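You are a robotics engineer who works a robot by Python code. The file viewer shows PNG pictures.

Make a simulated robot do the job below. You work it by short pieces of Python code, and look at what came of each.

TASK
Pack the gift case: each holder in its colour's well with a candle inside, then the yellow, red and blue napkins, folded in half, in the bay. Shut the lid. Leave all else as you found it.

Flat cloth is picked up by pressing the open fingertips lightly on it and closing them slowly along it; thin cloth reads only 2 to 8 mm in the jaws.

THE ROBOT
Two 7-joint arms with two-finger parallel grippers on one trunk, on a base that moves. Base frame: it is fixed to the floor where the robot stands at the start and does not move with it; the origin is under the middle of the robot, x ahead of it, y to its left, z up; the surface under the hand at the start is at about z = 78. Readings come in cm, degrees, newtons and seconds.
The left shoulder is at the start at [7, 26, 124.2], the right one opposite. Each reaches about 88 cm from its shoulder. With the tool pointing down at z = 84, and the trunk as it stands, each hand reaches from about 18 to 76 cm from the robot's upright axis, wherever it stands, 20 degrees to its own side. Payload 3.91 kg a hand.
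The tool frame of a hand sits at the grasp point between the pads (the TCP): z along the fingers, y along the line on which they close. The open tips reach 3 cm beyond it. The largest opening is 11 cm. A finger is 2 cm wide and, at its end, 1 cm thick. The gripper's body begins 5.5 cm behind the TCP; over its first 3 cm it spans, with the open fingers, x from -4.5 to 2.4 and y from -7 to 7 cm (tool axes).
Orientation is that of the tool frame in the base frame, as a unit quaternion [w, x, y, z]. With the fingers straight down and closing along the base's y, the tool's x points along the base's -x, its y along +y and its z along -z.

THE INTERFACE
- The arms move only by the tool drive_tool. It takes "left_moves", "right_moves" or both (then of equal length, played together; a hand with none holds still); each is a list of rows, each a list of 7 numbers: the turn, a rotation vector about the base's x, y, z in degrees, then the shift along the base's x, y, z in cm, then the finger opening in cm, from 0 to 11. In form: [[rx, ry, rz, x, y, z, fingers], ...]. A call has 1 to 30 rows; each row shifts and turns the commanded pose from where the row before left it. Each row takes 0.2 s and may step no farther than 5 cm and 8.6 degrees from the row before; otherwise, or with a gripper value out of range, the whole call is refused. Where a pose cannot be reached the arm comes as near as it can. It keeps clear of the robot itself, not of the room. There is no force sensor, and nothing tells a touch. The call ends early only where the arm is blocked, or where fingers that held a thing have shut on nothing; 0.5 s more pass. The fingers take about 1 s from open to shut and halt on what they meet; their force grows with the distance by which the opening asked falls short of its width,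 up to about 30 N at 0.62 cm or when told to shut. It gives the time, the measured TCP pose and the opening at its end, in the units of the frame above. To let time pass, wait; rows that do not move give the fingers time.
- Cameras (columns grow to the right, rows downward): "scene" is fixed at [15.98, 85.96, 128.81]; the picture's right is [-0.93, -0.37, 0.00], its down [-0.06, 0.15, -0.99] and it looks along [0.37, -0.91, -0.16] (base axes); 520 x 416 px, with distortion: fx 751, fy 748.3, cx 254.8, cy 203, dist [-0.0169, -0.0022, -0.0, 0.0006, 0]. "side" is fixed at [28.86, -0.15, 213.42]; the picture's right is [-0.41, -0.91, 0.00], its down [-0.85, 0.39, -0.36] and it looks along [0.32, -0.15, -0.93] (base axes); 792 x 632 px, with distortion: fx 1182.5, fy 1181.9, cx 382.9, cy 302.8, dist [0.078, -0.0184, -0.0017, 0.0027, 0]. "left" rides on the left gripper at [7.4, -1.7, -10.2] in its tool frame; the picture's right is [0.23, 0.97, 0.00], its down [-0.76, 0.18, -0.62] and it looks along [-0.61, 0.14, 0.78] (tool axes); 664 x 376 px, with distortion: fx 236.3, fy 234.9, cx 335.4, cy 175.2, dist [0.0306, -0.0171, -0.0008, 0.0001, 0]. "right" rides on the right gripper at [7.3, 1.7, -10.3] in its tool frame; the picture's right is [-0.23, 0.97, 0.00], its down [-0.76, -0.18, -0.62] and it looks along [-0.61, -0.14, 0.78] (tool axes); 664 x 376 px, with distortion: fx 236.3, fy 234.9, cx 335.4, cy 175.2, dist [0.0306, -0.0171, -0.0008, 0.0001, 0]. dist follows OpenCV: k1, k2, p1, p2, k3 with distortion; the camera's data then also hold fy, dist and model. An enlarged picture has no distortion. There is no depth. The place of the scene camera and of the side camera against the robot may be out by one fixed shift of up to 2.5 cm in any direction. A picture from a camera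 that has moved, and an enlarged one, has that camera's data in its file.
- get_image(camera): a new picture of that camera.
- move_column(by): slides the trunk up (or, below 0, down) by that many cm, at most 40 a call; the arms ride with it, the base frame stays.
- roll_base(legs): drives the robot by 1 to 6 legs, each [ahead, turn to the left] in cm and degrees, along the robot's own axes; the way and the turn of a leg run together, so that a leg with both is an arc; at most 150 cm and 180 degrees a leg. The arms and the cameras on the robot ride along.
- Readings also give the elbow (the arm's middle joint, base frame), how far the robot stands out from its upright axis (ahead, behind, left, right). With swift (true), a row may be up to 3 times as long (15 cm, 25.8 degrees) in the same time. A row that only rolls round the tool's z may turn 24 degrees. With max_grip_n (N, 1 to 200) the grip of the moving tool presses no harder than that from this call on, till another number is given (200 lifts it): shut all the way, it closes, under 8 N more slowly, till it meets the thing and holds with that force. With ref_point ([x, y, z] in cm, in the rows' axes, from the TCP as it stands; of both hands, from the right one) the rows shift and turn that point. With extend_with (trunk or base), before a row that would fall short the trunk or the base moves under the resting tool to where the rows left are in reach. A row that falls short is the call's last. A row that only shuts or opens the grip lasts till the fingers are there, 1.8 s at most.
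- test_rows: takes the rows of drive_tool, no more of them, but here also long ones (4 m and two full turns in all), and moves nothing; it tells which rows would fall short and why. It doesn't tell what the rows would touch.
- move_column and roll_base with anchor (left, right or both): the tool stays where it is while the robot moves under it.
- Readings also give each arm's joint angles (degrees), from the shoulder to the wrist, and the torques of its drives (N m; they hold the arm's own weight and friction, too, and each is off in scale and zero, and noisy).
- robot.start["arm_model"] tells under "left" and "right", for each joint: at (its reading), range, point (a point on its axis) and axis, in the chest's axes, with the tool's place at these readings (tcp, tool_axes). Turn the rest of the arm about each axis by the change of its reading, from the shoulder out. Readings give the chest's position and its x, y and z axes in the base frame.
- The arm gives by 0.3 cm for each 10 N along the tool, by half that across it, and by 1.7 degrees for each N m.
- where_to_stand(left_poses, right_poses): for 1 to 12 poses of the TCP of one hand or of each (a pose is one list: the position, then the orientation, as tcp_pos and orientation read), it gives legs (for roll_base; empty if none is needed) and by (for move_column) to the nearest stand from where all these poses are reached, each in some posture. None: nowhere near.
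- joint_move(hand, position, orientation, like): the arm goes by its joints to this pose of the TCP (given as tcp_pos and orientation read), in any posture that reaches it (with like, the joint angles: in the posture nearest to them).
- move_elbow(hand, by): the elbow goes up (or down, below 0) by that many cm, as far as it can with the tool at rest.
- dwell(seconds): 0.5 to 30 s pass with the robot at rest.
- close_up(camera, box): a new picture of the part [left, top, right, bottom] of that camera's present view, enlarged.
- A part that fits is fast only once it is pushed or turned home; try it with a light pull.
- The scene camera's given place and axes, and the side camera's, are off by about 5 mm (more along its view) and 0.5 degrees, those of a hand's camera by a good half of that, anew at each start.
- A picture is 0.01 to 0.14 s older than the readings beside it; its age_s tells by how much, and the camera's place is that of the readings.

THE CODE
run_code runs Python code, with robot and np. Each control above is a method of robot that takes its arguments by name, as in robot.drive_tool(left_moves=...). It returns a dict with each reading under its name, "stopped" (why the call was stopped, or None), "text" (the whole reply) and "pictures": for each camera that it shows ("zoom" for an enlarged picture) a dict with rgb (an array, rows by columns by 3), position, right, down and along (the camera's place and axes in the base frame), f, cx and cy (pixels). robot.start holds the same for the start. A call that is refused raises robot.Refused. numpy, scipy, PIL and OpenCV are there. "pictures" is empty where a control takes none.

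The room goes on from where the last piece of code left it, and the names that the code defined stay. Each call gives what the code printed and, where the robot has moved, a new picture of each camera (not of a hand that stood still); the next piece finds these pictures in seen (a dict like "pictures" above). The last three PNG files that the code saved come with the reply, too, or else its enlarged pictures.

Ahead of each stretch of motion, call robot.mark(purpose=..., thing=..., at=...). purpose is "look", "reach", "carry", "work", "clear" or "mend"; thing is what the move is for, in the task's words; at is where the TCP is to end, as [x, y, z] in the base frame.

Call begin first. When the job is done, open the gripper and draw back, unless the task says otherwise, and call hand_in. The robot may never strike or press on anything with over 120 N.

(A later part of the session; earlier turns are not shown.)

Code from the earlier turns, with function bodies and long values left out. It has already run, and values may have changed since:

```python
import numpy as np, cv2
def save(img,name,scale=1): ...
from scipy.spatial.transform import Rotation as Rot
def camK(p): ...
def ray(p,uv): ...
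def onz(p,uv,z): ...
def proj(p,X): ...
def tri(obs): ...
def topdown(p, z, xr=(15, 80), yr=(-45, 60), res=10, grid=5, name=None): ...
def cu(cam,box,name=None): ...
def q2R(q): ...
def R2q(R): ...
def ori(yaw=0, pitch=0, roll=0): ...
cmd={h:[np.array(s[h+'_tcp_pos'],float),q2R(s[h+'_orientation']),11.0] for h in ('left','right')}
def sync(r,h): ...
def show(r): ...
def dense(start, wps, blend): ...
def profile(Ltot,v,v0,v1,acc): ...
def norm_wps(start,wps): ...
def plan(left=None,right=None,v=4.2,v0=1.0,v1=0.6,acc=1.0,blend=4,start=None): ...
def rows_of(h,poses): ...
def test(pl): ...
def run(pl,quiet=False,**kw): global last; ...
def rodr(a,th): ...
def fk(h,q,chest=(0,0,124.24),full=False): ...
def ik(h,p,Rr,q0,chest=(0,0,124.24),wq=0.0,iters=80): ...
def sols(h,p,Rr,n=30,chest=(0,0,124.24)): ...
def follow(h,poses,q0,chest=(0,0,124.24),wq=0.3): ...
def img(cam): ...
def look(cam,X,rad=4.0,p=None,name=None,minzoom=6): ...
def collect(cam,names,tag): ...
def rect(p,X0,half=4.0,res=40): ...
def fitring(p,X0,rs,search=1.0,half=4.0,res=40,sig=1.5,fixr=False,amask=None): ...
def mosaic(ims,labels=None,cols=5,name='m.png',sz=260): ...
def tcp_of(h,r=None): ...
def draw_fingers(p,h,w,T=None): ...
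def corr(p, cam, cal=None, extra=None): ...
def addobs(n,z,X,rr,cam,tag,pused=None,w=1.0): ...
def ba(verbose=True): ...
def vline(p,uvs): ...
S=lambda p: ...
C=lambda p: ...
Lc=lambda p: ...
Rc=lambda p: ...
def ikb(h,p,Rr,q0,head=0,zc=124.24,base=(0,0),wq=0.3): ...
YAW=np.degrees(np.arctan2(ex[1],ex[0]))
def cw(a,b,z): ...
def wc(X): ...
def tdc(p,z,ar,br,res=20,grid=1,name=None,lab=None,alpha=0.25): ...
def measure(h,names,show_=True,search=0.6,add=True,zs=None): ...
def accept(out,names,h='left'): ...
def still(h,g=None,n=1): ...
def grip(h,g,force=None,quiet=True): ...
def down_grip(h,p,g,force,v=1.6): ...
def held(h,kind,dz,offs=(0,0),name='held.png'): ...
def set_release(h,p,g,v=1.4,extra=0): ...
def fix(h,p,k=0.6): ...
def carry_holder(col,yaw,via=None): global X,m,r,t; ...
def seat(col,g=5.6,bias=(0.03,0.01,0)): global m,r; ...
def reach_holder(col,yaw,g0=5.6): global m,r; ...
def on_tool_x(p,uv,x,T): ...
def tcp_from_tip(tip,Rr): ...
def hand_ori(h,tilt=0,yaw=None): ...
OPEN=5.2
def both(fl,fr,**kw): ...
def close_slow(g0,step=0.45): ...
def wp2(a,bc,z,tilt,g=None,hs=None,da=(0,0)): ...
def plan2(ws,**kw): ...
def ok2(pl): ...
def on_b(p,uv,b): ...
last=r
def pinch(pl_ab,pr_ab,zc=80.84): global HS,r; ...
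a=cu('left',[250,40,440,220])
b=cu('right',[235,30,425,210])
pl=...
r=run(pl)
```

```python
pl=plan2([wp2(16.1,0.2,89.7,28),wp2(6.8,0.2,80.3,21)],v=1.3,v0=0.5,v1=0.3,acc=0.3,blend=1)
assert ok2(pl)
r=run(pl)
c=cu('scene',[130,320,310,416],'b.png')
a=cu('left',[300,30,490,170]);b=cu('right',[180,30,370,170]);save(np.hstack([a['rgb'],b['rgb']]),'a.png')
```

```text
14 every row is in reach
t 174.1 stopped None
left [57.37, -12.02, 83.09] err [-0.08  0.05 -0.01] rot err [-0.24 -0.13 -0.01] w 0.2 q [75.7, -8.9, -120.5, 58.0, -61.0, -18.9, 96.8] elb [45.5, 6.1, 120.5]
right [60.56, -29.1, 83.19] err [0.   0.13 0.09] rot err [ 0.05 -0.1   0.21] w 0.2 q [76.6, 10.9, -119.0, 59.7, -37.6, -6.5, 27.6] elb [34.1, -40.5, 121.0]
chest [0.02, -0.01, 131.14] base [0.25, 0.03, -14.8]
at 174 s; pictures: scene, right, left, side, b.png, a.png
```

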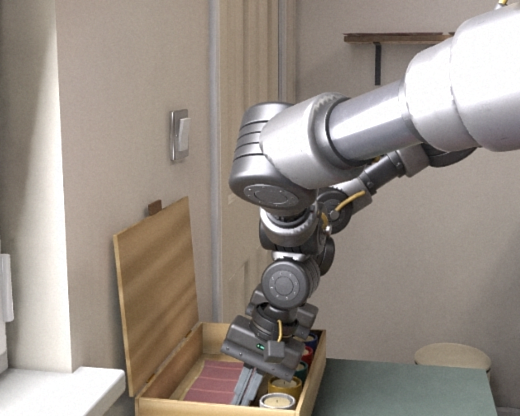

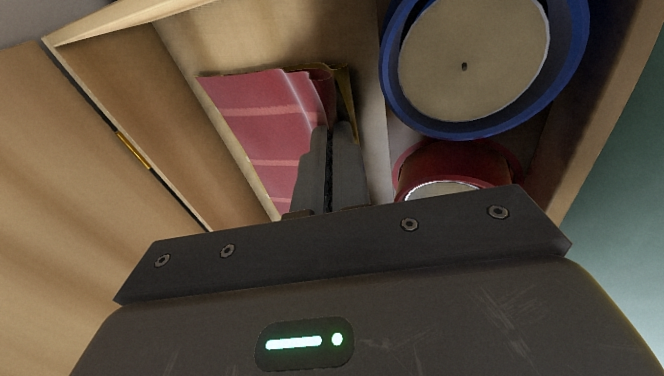

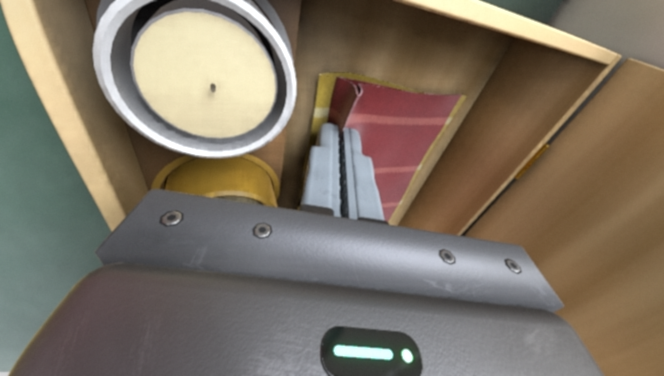

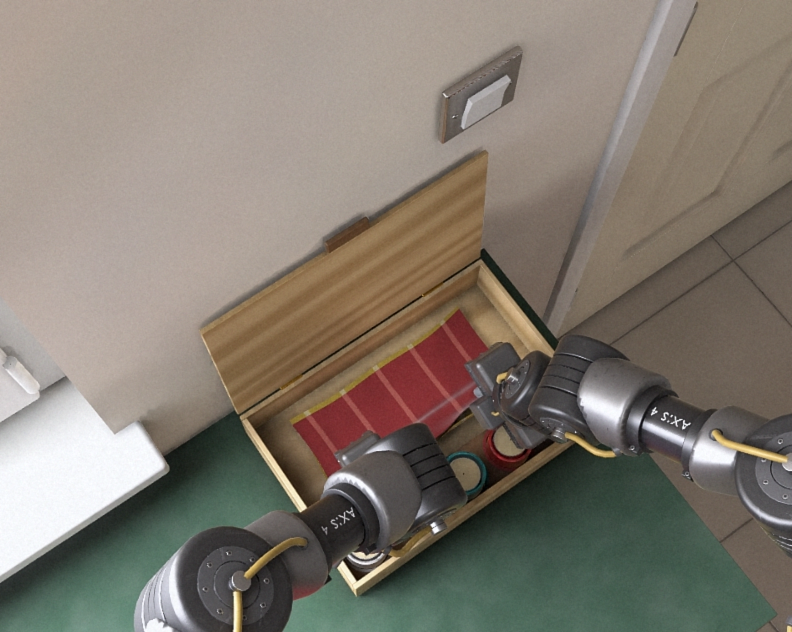

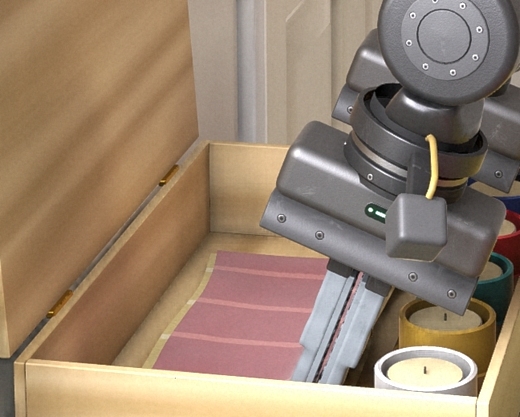

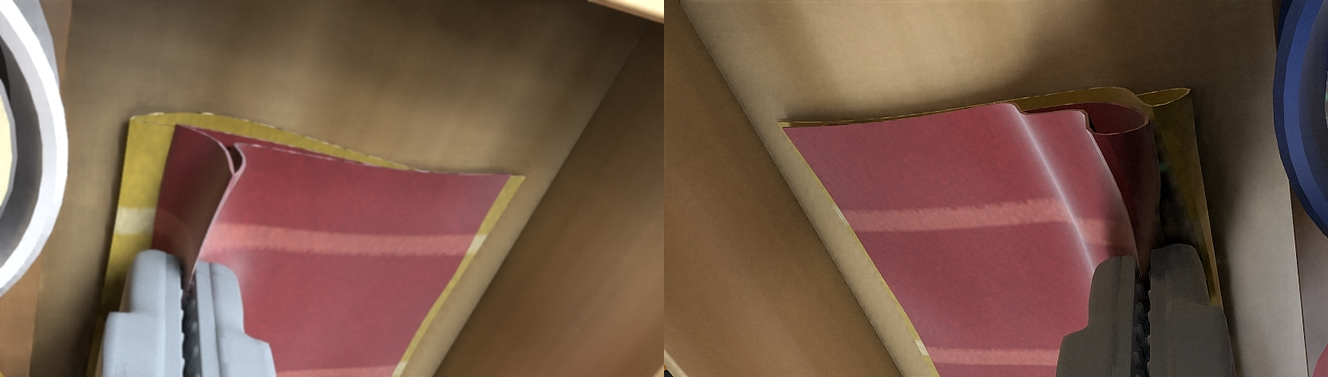

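```python
pl=plan2([wp2(6.2,0.2,80.9,21)],v=0.5,v0=0.3,v1=0.3,acc=0.3)
for h in pl: e=pl[h][-1];pl[h]+=[e,(e[0],e[1],1.4)]
r=run(pl,quiet=True)
robot.mark(purpose='clear',thing='red napkin',at=cw(3.5,0,90).tolist())
pl=plan2([wp2(5.4,0.2,82.7,21),wp2(4.2,0.2,87.8,18)],v=1.8,v0=0.4,v1=0.8,acc=0.4,blend=1)
r=run(pl)
c=cu('scene',[130,320,310,416],'b.png')
a=cu('left',[300,20,460,111]);b=cu('right',[215,20,375,111]);save(np.hstack([a['rgb'],b['rgb']]),'a.png')
```

```text
t 177.4 stopped None
left [55.0, -12.38, 90.7] err [-0.03  0.12  0.05] rot err [-0.04 -0.22 -0.02] w 1.4 q [83.1, -5.6, -112.4, 72.1, -71.7, -17.7, 104.8] elb [47.5, 7.6, 125.5]
right [58.1, -29.59, 90.77] err [-0.04  0.07  0.12] rot err [ 0.42 -0.19  0.15] w 1.4 q [85.8, 16.5, -116.6, 75.5, -47.0, -7.5, 34.9] elb [33.7, -44.2, 127.0]
chest [0.02, -0.01, 131.15] base [0.25, 0.03, -14.8]
at 177 s; pictures: scene, right, left, side, b.png, a.png
```

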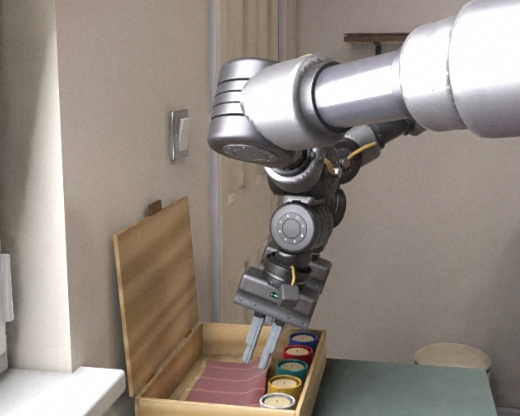

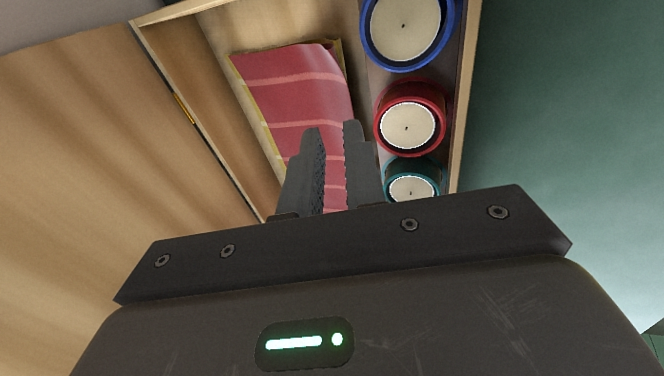

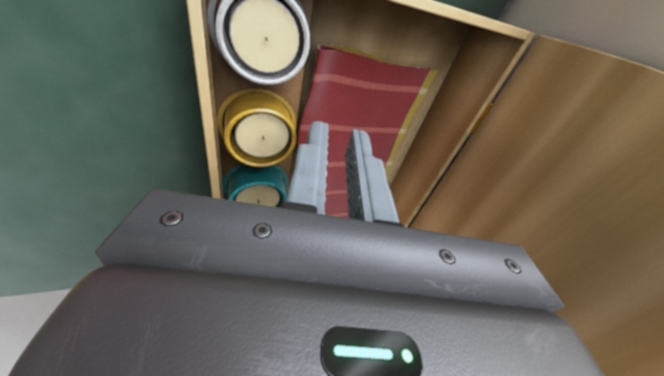

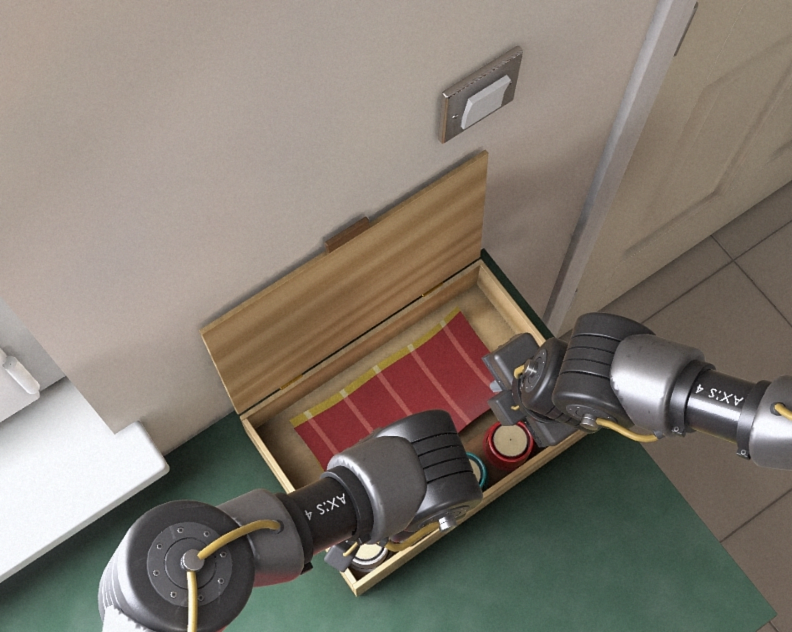

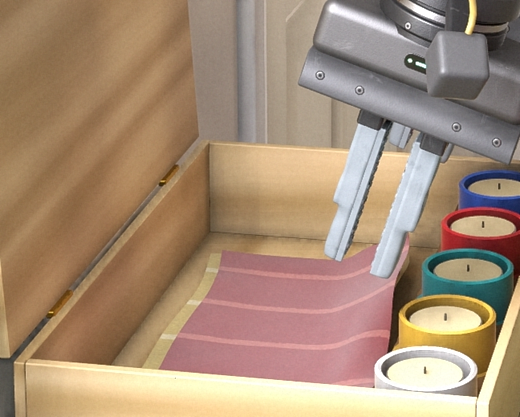

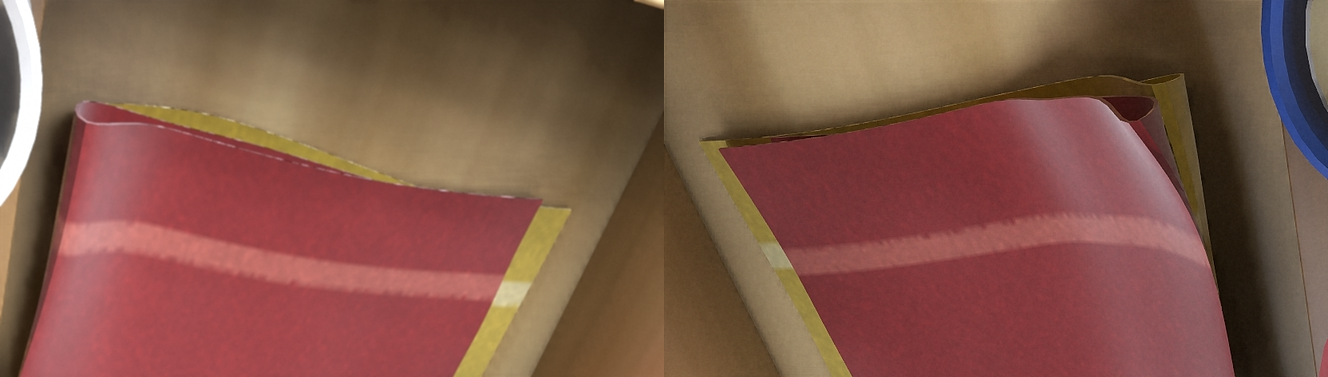

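```python
head=last['robot x, y, heading'][2];TURN=40.0
for zt in (88,78,90,97):
    o=[]
    for h,sg in(('left',1),('right',-1)):
        Rr=hand_ori(h,0);q,e,el=ikb(h,tcp_from_tip(cw(-17.8,58+sg*8.6,zt),Rr),Rr,[88,10,-115,90,-65,0,80],head+TURN,131.1)
        o.append(f'{q.round(0)} e={e:.2f} {el.round(0)}')
    print(zt,*o)
HS=8.6
Zi=Rot.from_euler('z',-TURN,degrees=True)
w=wp2(-17.8,58,87,0,OPEN);w={h:(Zi.apply(v[0]),Zi*v[1],v[2]) for h,v in w.items()}
print({h:wc(v[0]) for h,v in w.items()})
pl=plan2([wp2(-1,3,89.5,12),w],v=3.6,v0=0.8,v1=0.6,acc=0.7,blend=3)
assert ok2(pl)
robot.mark(purpose='reach',thing='blue napkin',at=cw(-17.8,58,81).tolist())
r=run(pl)
r=robot.roll_base(legs=[[0,TURN]]);last=r
for h in('left','right'):sync(r,h)
show(r)
a=tdc(Lc(img('left')),78.08,(-33,-2),(57,74),res=26,grid=1);b=tdc(Rc(img('right')),78.08,(-33,-2),(42,59),res=26,grid=1)
save(np.hstack([a,b]),'a.png')
d=S(cu('side',[220,230,620,610]));tdc(d,79.3,(-4,22),(-19,19),res=26,grid=2,name='b.png')
c=cu('scene',[160,335,290,416],'c.png')
```

```text
88 [  83.   40. -113.  122.  -69.  -19.   65.] e=0.00 [ 13.  59. 126.] [  82.  -19. -111.   92.  -72.   -8.  126.] e=0.00 [ 42.   8. 125.]
78 [  64.   39. -104.  107.  -65.  -28.   49.] e=0.00 [ 11.  58. 117.] [  63.  -17. -108.   75.  -74.  -22.  108.] e=0.00 [ 40.   5. 114.]
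90 [  87.   40. -114.  125.  -69.  -17.   67.] e=0.00 [ 14.  60. 128.] [  86.  -19. -110.   95.  -71.   -6.  128.] e=0.00 [ 42.   8. 127.]
97 [ 100.   40. -116.  132.  -70.   -7.   74.] e=0.00 [ 13.  60. 135.] [  98.  -19. -108.  101.  -69.    3.  134.] e=0.00 [ 42.   8. 135.]
{'left': array([-2.16, 38.45, 90.  ]), 'right': array([-13.21,  25.27,  90.  ])}
15 every row is in reach
t 180.8 stopped None
left [44.33, 15.72, 90.03] err [-0.09  0.14  0.03] rot err [ 0.06 -0.1   0.24] w 5.1 q [88.0, 37.3, -123.6, 121.9, -60.3, -19.1, 65.3] elb [49.3, 35.5, 128.3]
right [35.88, 0.8, 90.11] err [-0.02  0.15  0.11] rot err [ 0.12 -0.2  -0.01] w 5.07 q [79.1, -18.1, -109.1, 90.6, -74.3, -10.8, 123.9] elb [37.0, -21.6, 123.4]
chest [0.04, 0.02, 131.08] base [0.25, 0.03, -14.8]
t 183.2 stopped None
left [23.39, 40.75, 89.98] err [0. 0. 0.] rot err [0. 0. 0.] w 5.1 q [87.9, 37.2, -123.5, 121.9, -60.4, -19.2, 65.4] elb [14.2, 59.0, 128.2]
right [26.76, 23.97, 90.1] err [0. 0. 0.] rot err [0. 0. 0.] w 5.07 q [79.0, -18.1, -109.1, 90.4, -74.4, -10.7, 123.7] elb [42.1, 7.7, 123.4]
chest [0.07, -0.02, 131.08] base [-0.09, -0.29, 25.8]
at 183 s; pictures: scene, right, left, side, a.png, b.png, c.png
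```

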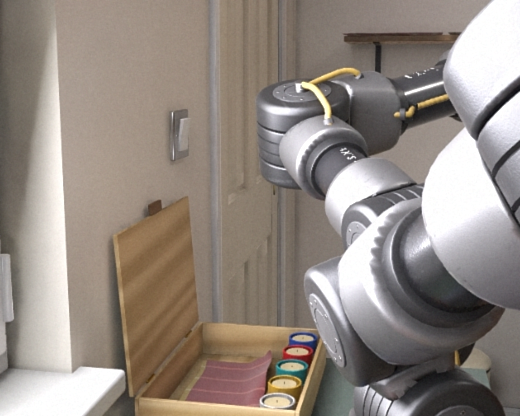

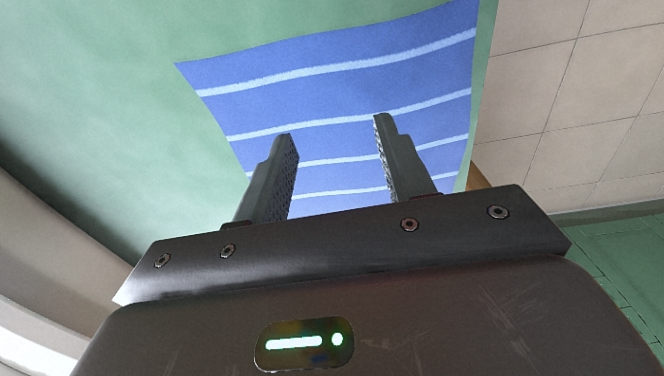

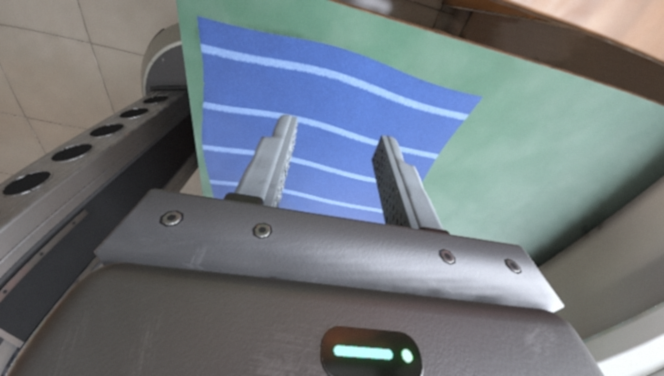

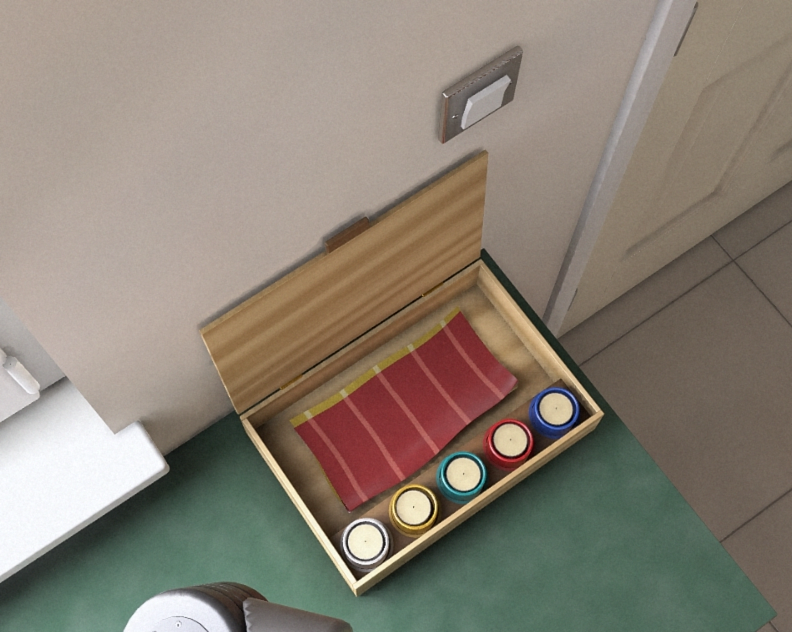

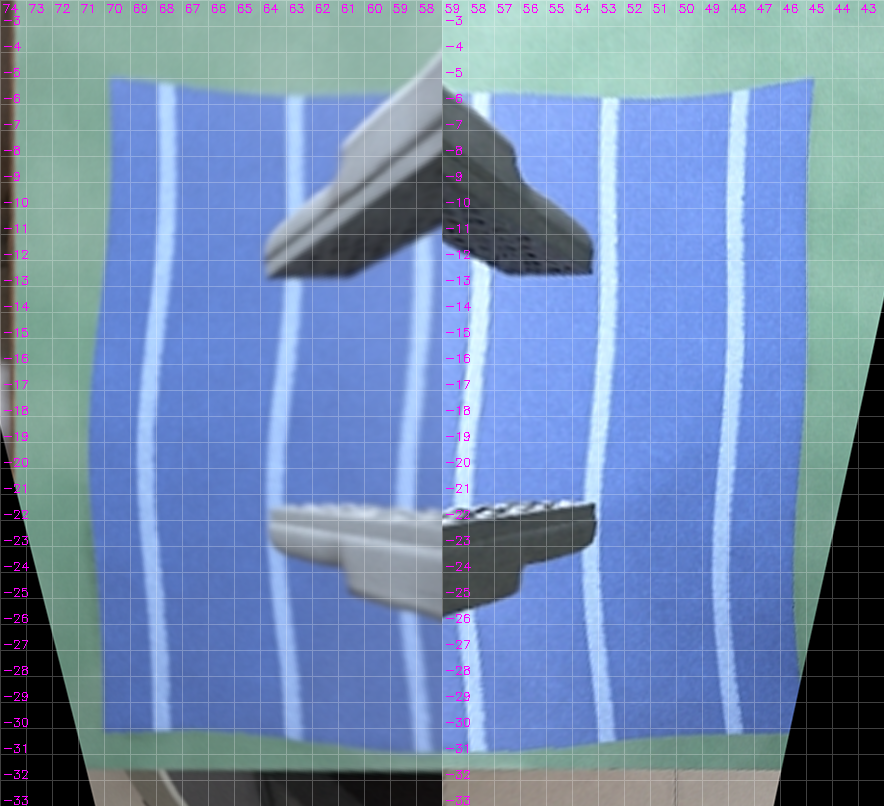

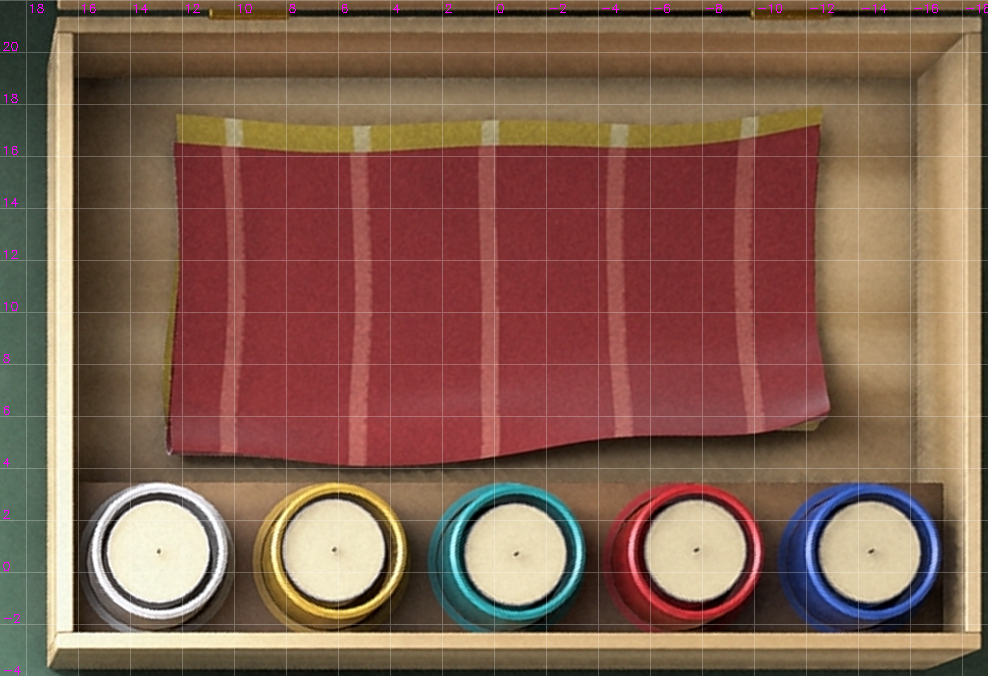

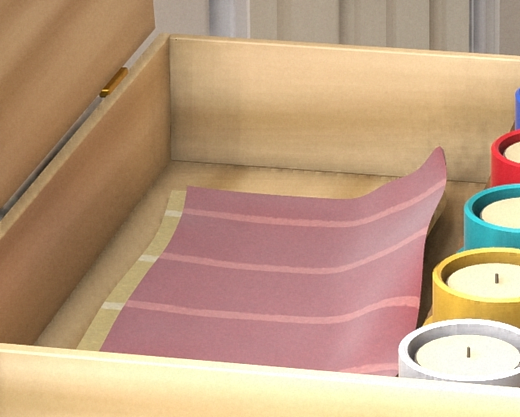

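```python
print('red corner',wc(tri([(C(c),(441,148)),(d,tuple(proj(d,cw(6.1,-12.9,79.3))[0]))])[0]))
yw=pinch((-17.72,66.45),(-17.97,49.2),80.88)
robot.mark(purpose='work',thing='blue napkin',at=cw(-17.8,57.8,81).tolist())
r=close_slow(OPEN)
a=tdc(Lc(img('left')),78.08,(-33,-2),(57,74),res=26,grid=1);b=tdc(Rc(img('right')),78.08,(-33,-2),(42,59),res=26,grid=1)
save(np.hstack([a,b]),'a.png')
```

```text
red corner [  5.66 -12.22  81.73]
9 every row is in reach
t 185.6 stopped None
left [24.08, 40.35, 81.13] err [-0.04 -0.01  0.25] rot err [0.16 0.01 0.05] w 5.1 q [76.5, 33.6, -125.0, 108.2, -51.9, -23.1, 53.8] elb [15.2, 57.2, 121.7]
right [26.95, 23.39, 81.14] err [0.   0.05 0.26] rot err [-0.   -0.    0.05] w 5.07 q [69.0, -18.2, -116.7, 78.8, -66.8, -15.7, 114.9] elb [40.4, 6.7, 117.2]
chest [-0.06, -0.07, 131.09] base [-0.09, -0.29, 25.8]
t 190.6 stopped None
left [24.14, 40.29, 81.13] err [ 0.02 -0.07  0.25] rot err [ 0.35 -0.3  -0.2 ] w 0.2 q [76.5, 33.5, -125.0, 108.3, -52.0, -23.6, 53.8] elb [15.2, 57.1, 121.6]
right [26.88, 23.35, 81.14] err [-0.07  0.01  0.26] rot err [ 0.09 -0.07 -0.04] w 0.2 q [68.9, -18.1, -116.6, 79.1, -66.9, -16.0, 115.1] elb [40.4, 6.7, 117.2]
chest [-0.06, -0.05, 131.07] base [-0.09, -0.29, 25.8]
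at 191 s; pictures: scene, right, left, side, a.png
```

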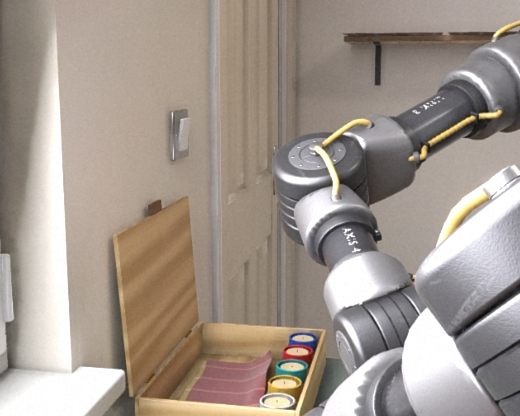

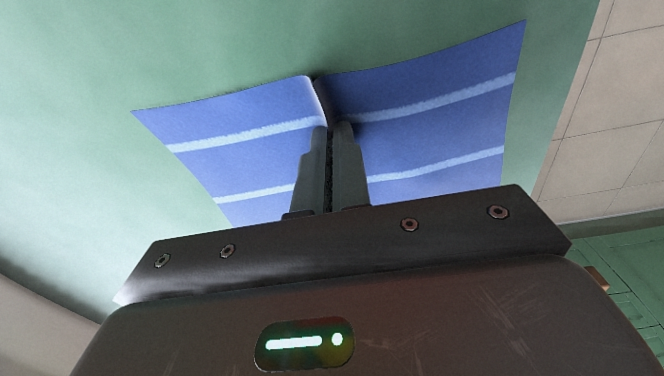

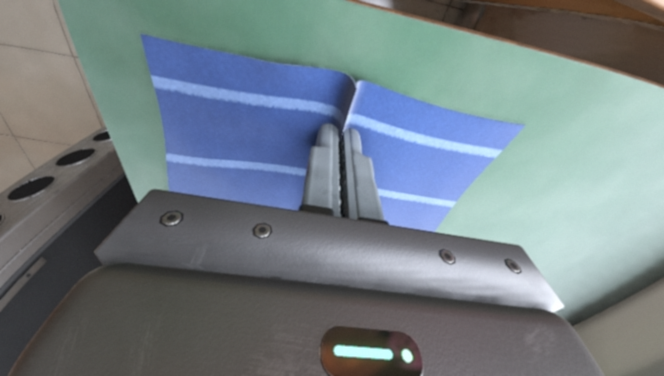

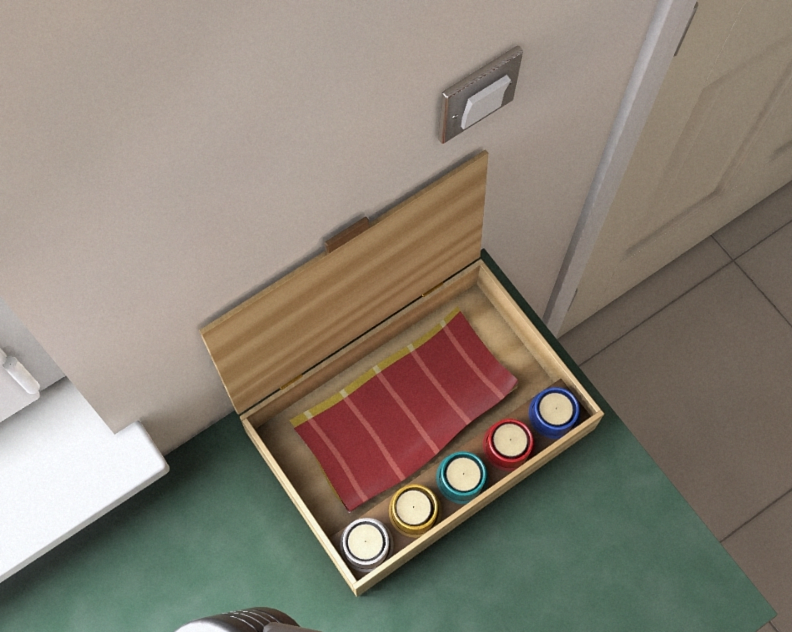

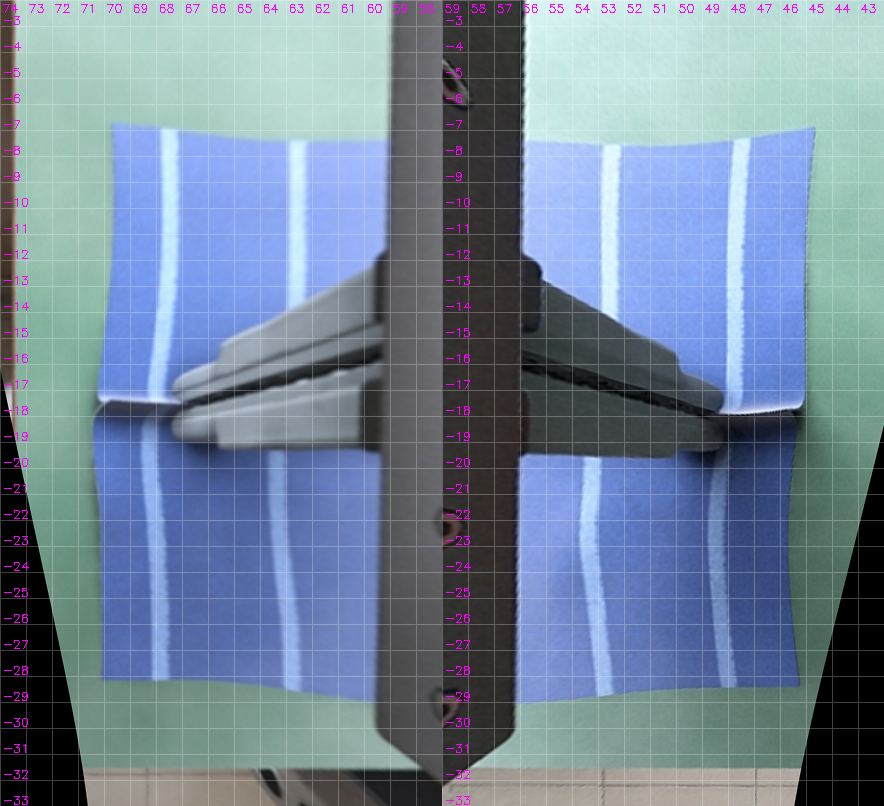

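```python
def centre_state():
    tl=cmd['left'][0]+cmd['left'][1].apply([0,0,3]);tr=cmd['right'][0]+cmd['right'][1].apply([0,0,3])
    d=tl-tr;yaw=np.degrees(np.arctan2(-d[0],d[1]));zt=cmd['left'][1].apply([0,0,1])+cmd['right'][1].apply([0,0,1])
    fx=np.array([np.cos(np.radians(yaw)),np.sin(np.radians(yaw)),0]);tilt=np.degrees(np.arctan2(zt@fx,-zt[2]))
    return (tl+tr)/2,yaw,tilt,np.linalg.norm(d)/2
def frame(yaw,tilt): return Rot.from_euler('z',yaw,degrees=True)*Rot.from_euler('y',-tilt,degrees=True)
def rigid(ws,v,v0,v1,acc,blend):
    c0,y0,t0,hs=centre_state();F0=frame(y0,t0)
    rel={h:(F0.inv().apply(cmd[h][0]-c0),F0.inv()*cmd[h][1]) for h in('left','right')}
    nom={'left':(np.array([0,hs,3.]),ori(-90)),'right':(np.array([0,-hs,3.]),ori(90))}
    at,L=dense((c0,F0,0.),[(np.array(p,float),frame(y,t),0.) for p,y,t in ws],blend)
    out={'left':[],'right':[]}
    for f in profile(L,v,v0,v1,acc)[1:]:
        p,F,_=at(f*L)
        for h in out:
            k=min(1,2*f);off=rel[h][0]*(1-k)+nom[h][0]*k;Rr=Rot.from_rotvec((nom[h][1]*rel[h][1].inv()).as_rotvec()*k)*rel[h][1]
            out[h].append((p+F.apply(off),F*Rr,cmd[h][2]))
    return out
c0,y0,t0,hs=centre_state();print(wc(c0),y0,t0,hs)
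pl=rigid([(c0*[1,1,0]+[0,0,89.5],y0,0),(cw(-14,55,98),y0+8,5)],2.2,0.4,0.6,0.4,3)
assert ok2(pl)
robot.mark(purpose='carry',thing='blue napkin',at=cw(6.8,0.2,83.8).tolist())
r=run(pl)
assert all(0.12<r[h+'_gripper_width']<0.8 for h in('left','right'))
a=cu('left',[250,20,440,200]);b=cu('right',[235,10,425,190]);save(np.hstack([a['rgb'],b['rgb']]),'a.png')
```

```text
[-17.84  57.83  77.88] 9.441668065080336 0.0 8.625905749543062
13 every row is in reach
t 193.9 stopped None
left [26.92, 37.93, 101.03] err [-0.07  0.02  0.04] rot err [ 0.08 -0.07 -0.26] w 0.2 q [102.3, 32.5, -117.5, 132.2, -67.5, -11.0, 87.3] elb [16.7, 57.0, 136.8]
right [32.12, 21.51, 100.97] err [-0.04  0.06 -0.02] rot err [-0.09 -0.1  -0.11] w 0.2 q [100.4, -12.8, -109.3, 106.6, -69.6, -0.3, 127.0] elb [45.0, 5.4, 136.7]
chest [-0.0, 0.06, 131.11] base [-0.09, -0.29, 25.8]
at 194 s; pictures: scene, right, left, side, a.png
```

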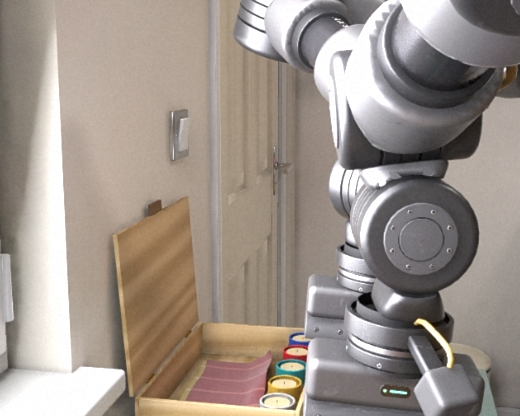

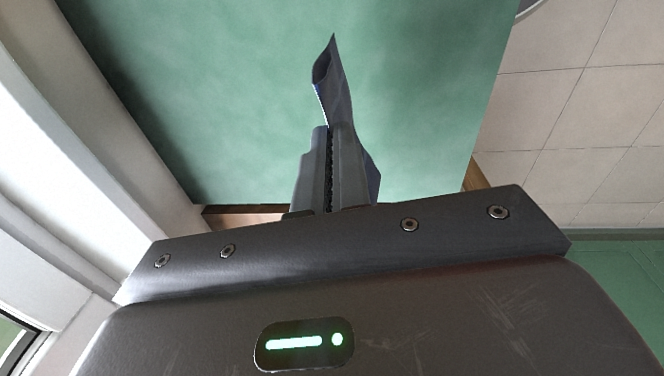

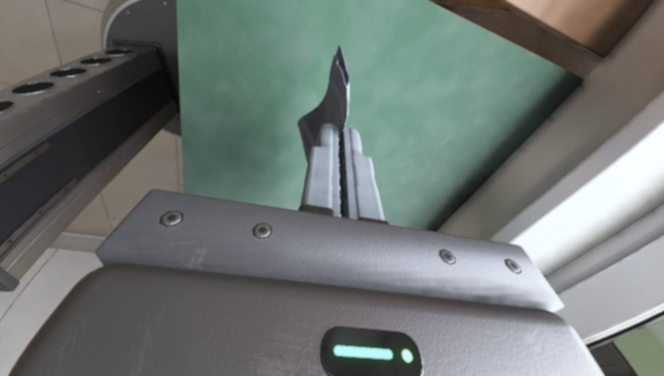

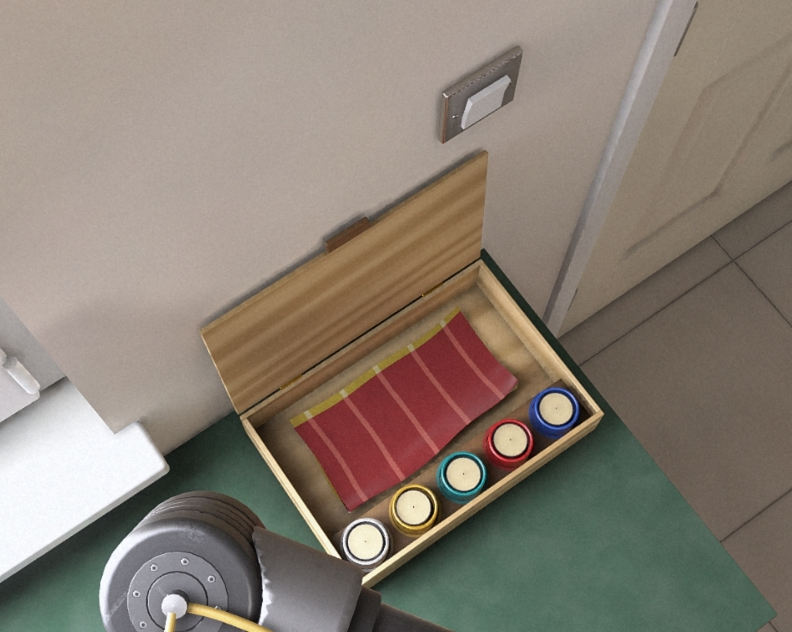

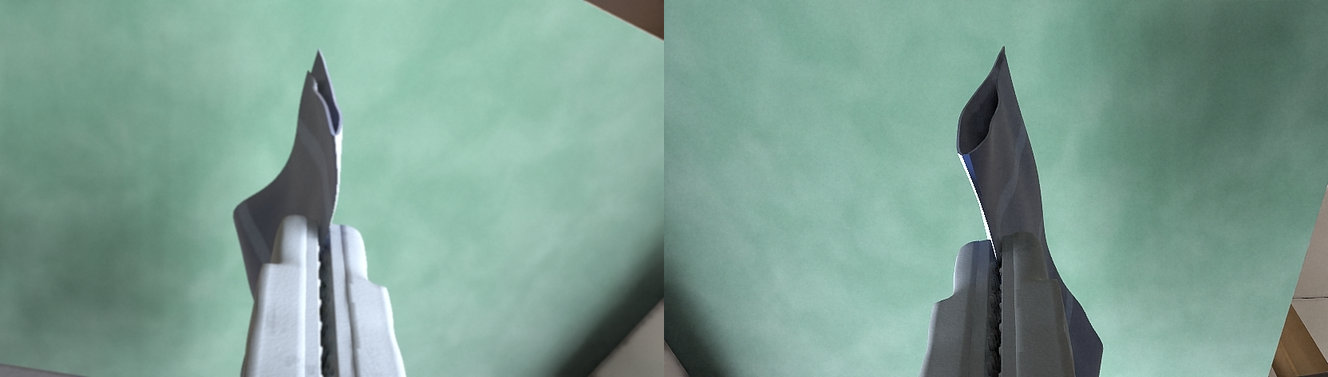

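```python
r=robot.roll_base(legs=[[0,-39.3]]);last=r
for h in('left','right'):sync(r,h)
show(r)
assert all(0.12<r[h+'_gripper_width']<0.8 for h in('left','right'))
c0,y0,t0,hs=centre_state();print(wc(c0),y0,t0,hs)
pl=rigid([(cw(7,3,98.3),YAW-4,22),(cw(16.9,0.2,97.3),YAW,28),(cw(17.3,0.2,91.4),YAW,28)],2.8,0.6,0.3,0.4,[5,4])
assert ok2(pl) and len(pl['left'])<=30
r=run(pl)
c=cu('scene',[120,290,300,416],'b.png')
```

```text
t 196.7 stopped None
left [44.92, 12.06, 100.99] err [0. 0. 0.] rot err [0. 0. 0.] w 0.2 q [102.2, 32.5, -117.4, 132.1, -67.5, -11.1, 87.4] elb [49.3, 33.3, 136.8]
right [38.48, -3.88, 100.99] err [0. 0. 0.] rot err [0. 0. 0.] w 0.2 q [100.4, -12.8, -109.3, 106.6, -69.6, -0.3, 126.9] elb [38.1, -24.5, 136.7]
chest [0.04, 0.11, 131.11] base [0.08, -0.0, -13.6]
[-6.66 27.48 98.  ] -22.02226831250423 5.117250895745146 8.600736379330957
21 every row is in reach
t 201.5 stopped None
left [67.45, -10.45, 94.07] err [-0.02 -0.08  0.02] rot err [0.1  0.07 0.04] w 0.2 q [86.9, -8.8, -121.4, 51.6, -62.7, -11.9, 89.2] elb [46.8, 6.7, 127.6]
right [70.52, -27.37, 94.08] err [-0.02 -0.07  0.03] rot err [ 0.11 -0.08  0.04] w 0.2 q [86.5, 3.6, -124.4, 47.6, -35.6, 5.9, 32.0] elb [37.4, -35.7, 127.1]
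chest [0.03, -0.01, 131.16] base [0.08, -0.0, -13.6]
at 202 s; pictures: scene, right, left, side, b.png
```

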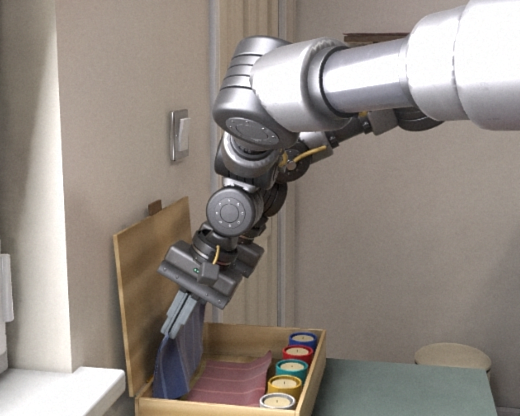

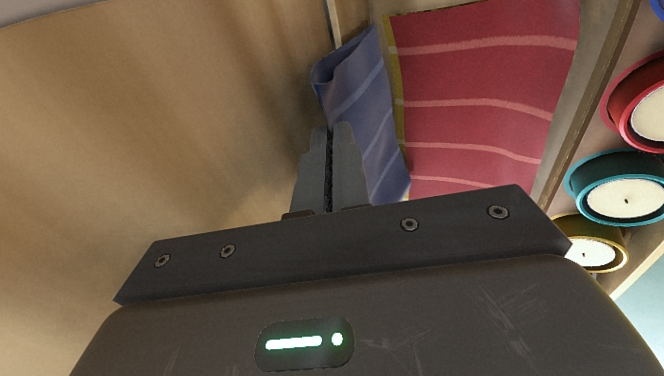

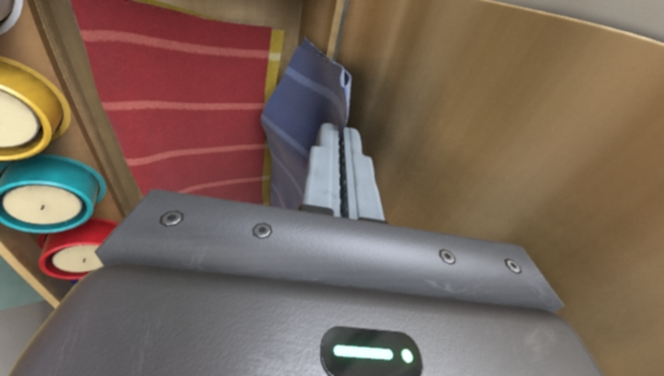

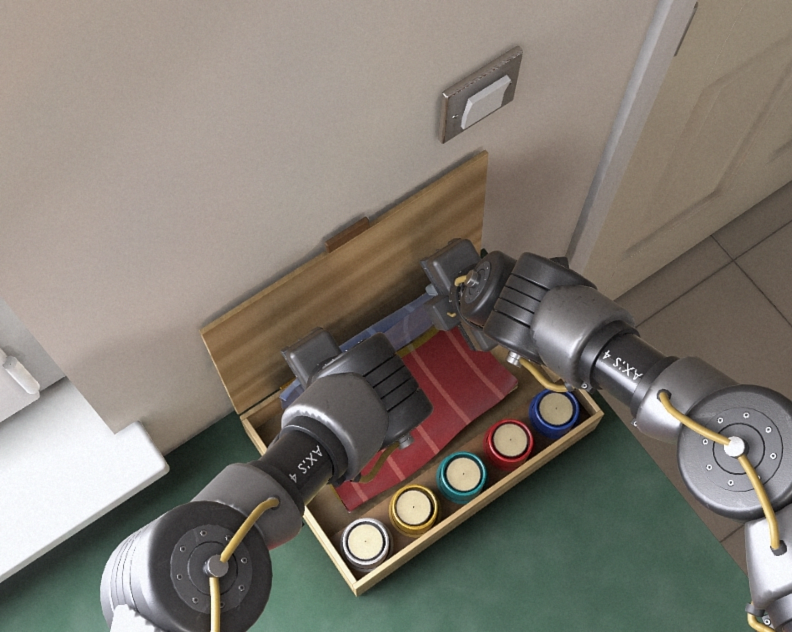

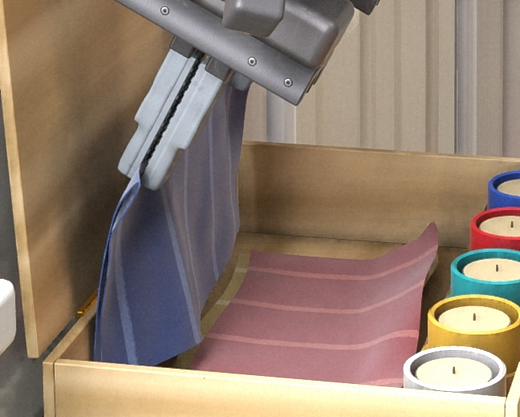

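```python
HS=8.6
pl=plan2([wp2(16.1,0.2,89.9,28),wp2(6.6,0.2,80.8,21)],v=1.3,v0=0.5,v1=0.3,acc=0.3,blend=1)
assert ok2(pl)
r=run(pl)
c=cu('scene',[130,320,310,416],'b.png')
a=cu('left',[300,30,490,170]);b=cu('right',[180,30,370,170]);save(np.hstack([a['rgb'],b['rgb']]),'a.png')
```

```text
14 every row is in reach
t 205.1 stopped None
left [57.27, -12.25, 83.63] err [-0.   -0.03  0.03] rot err [ 0.09  0.06 -0.1 ] w 0.2 q [76.4, -11.1, -121.4, 56.5, -61.2, -17.0, 96.5] elb [44.9, 5.7, 120.9]
right [60.29, -29.19, 83.64] err [-0.05 -0.05  0.04] rot err [-0.05 -0.11 -0.14] w 0.2 q [79.5, 12.0, -124.7, 64.1, -34.7, -6.2, 33.3] elb [34.9, -40.8, 122.6]
chest [0.04, -0.0, 131.1] base [0.08, -0.0, -13.6]
at 205 s; pictures: scene, right, left, side, b.png, a.png
```

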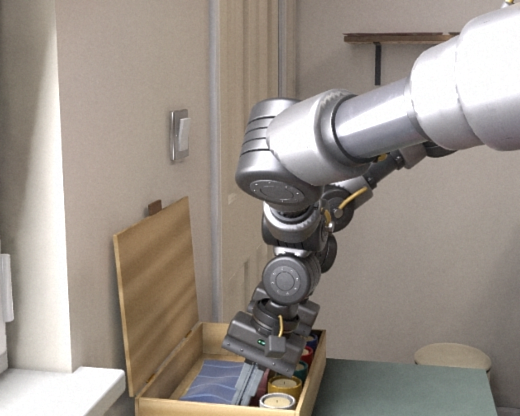

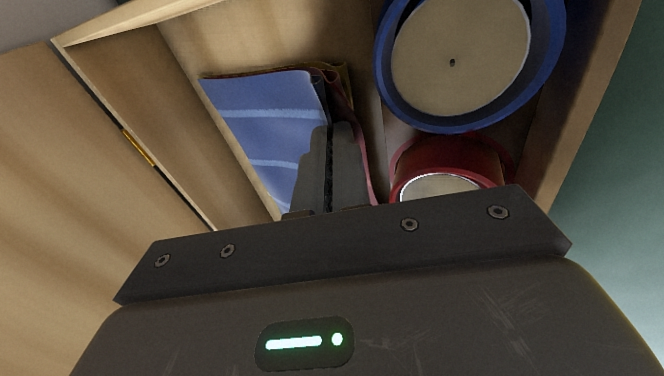

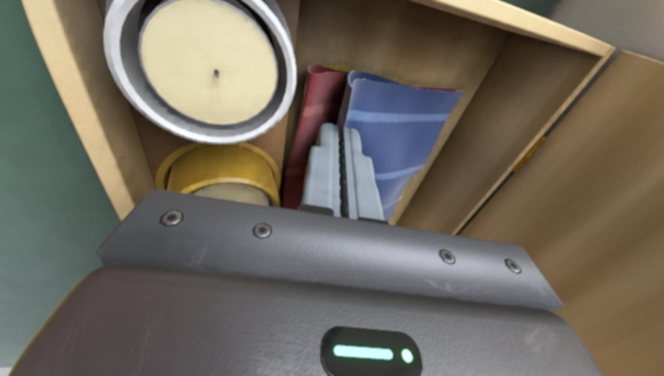

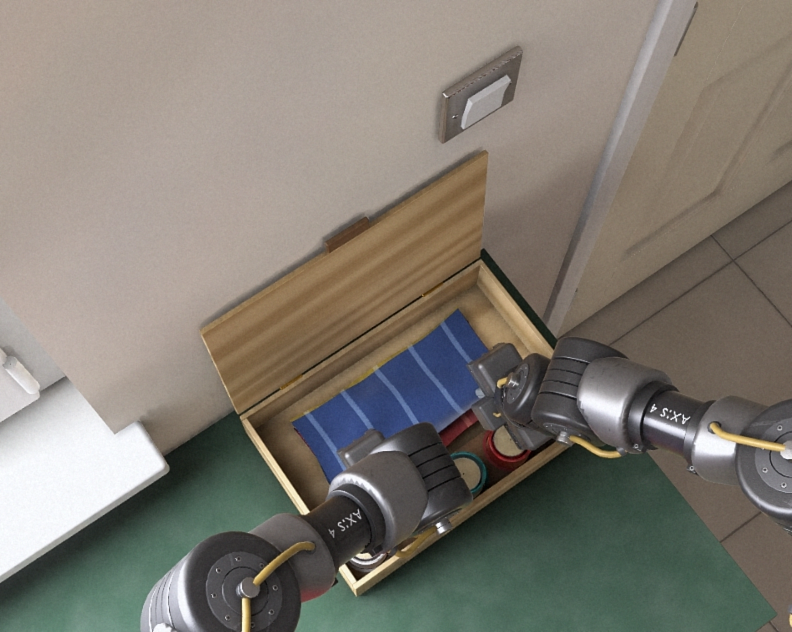

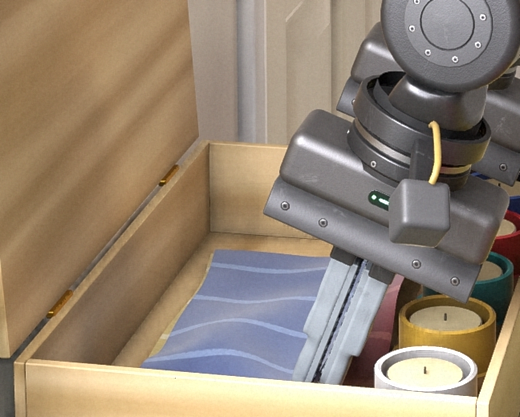

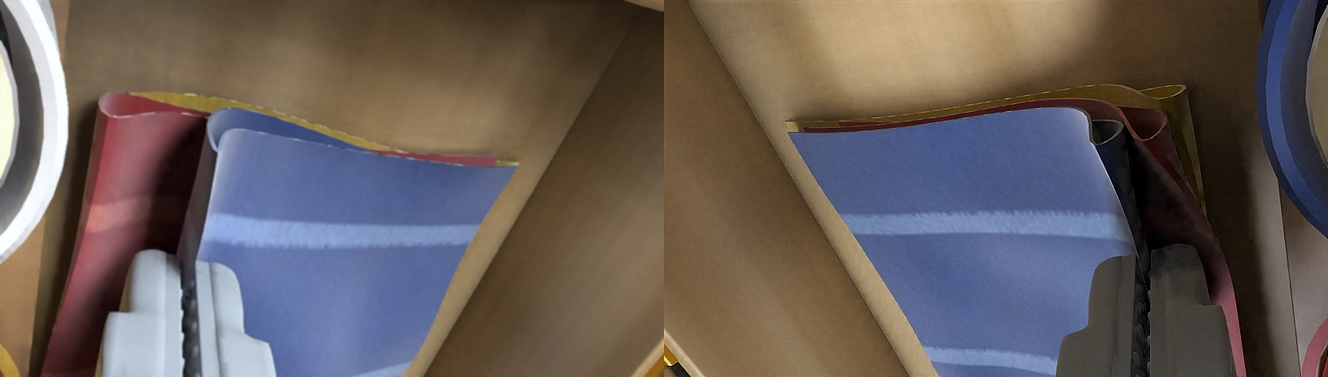

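```python
pl=plan2([wp2(5.8,0.2,81.45,20)],v=0.5,v0=0.3,v1=0.3,acc=0.3)
for h in pl: e=pl[h][-1];pl[h]+=[e,(e[0],e[1],1.3)]
r=run(pl,quiet=True)
robot.mark(purpose='clear',thing='blue napkin',at=cw(3.8,0,89.5).tolist())
pl=plan2([wp2(5.1,0.2,83.2,20),wp2(4.6,0.2,86.5,15)],v=1.6,v0=0.4,v1=0.6,acc=0.4,blend=1)
r=run(pl)
c=cu('scene',[160,335,290,416],'b.png')
a=cu('left',[290,20,460,125]);b=cu('right',[205,20,375,125]);save(np.hstack([a['rgb'],b['rgb']]),'a.png')
```

```text
t 208.6 stopped None
left [55.52, -12.59, 89.46] err [-0.08 -0.07  0.06] rot err [ 0.15  0.01 -0.19] w 1.29 q [82.4, -7.6, -114.1, 66.0, -68.5, -12.7, 99.8] elb [46.7, 7.3, 124.9]
right [58.68, -29.47, 89.42] err [ 0.02 -0.02  0.02] rot err [ 0.11 -0.01  0.06] w 1.29 q [86.6, 13.8, -122.0, 71.3, -45.5, -2.1, 36.9] elb [35.3, -42.1, 127.3]
chest [0.03, -0.02, 131.1] base [0.08, -0.0, -13.6]
at 209 s; pictures: scene, right, left, side, b.png, a.png
```

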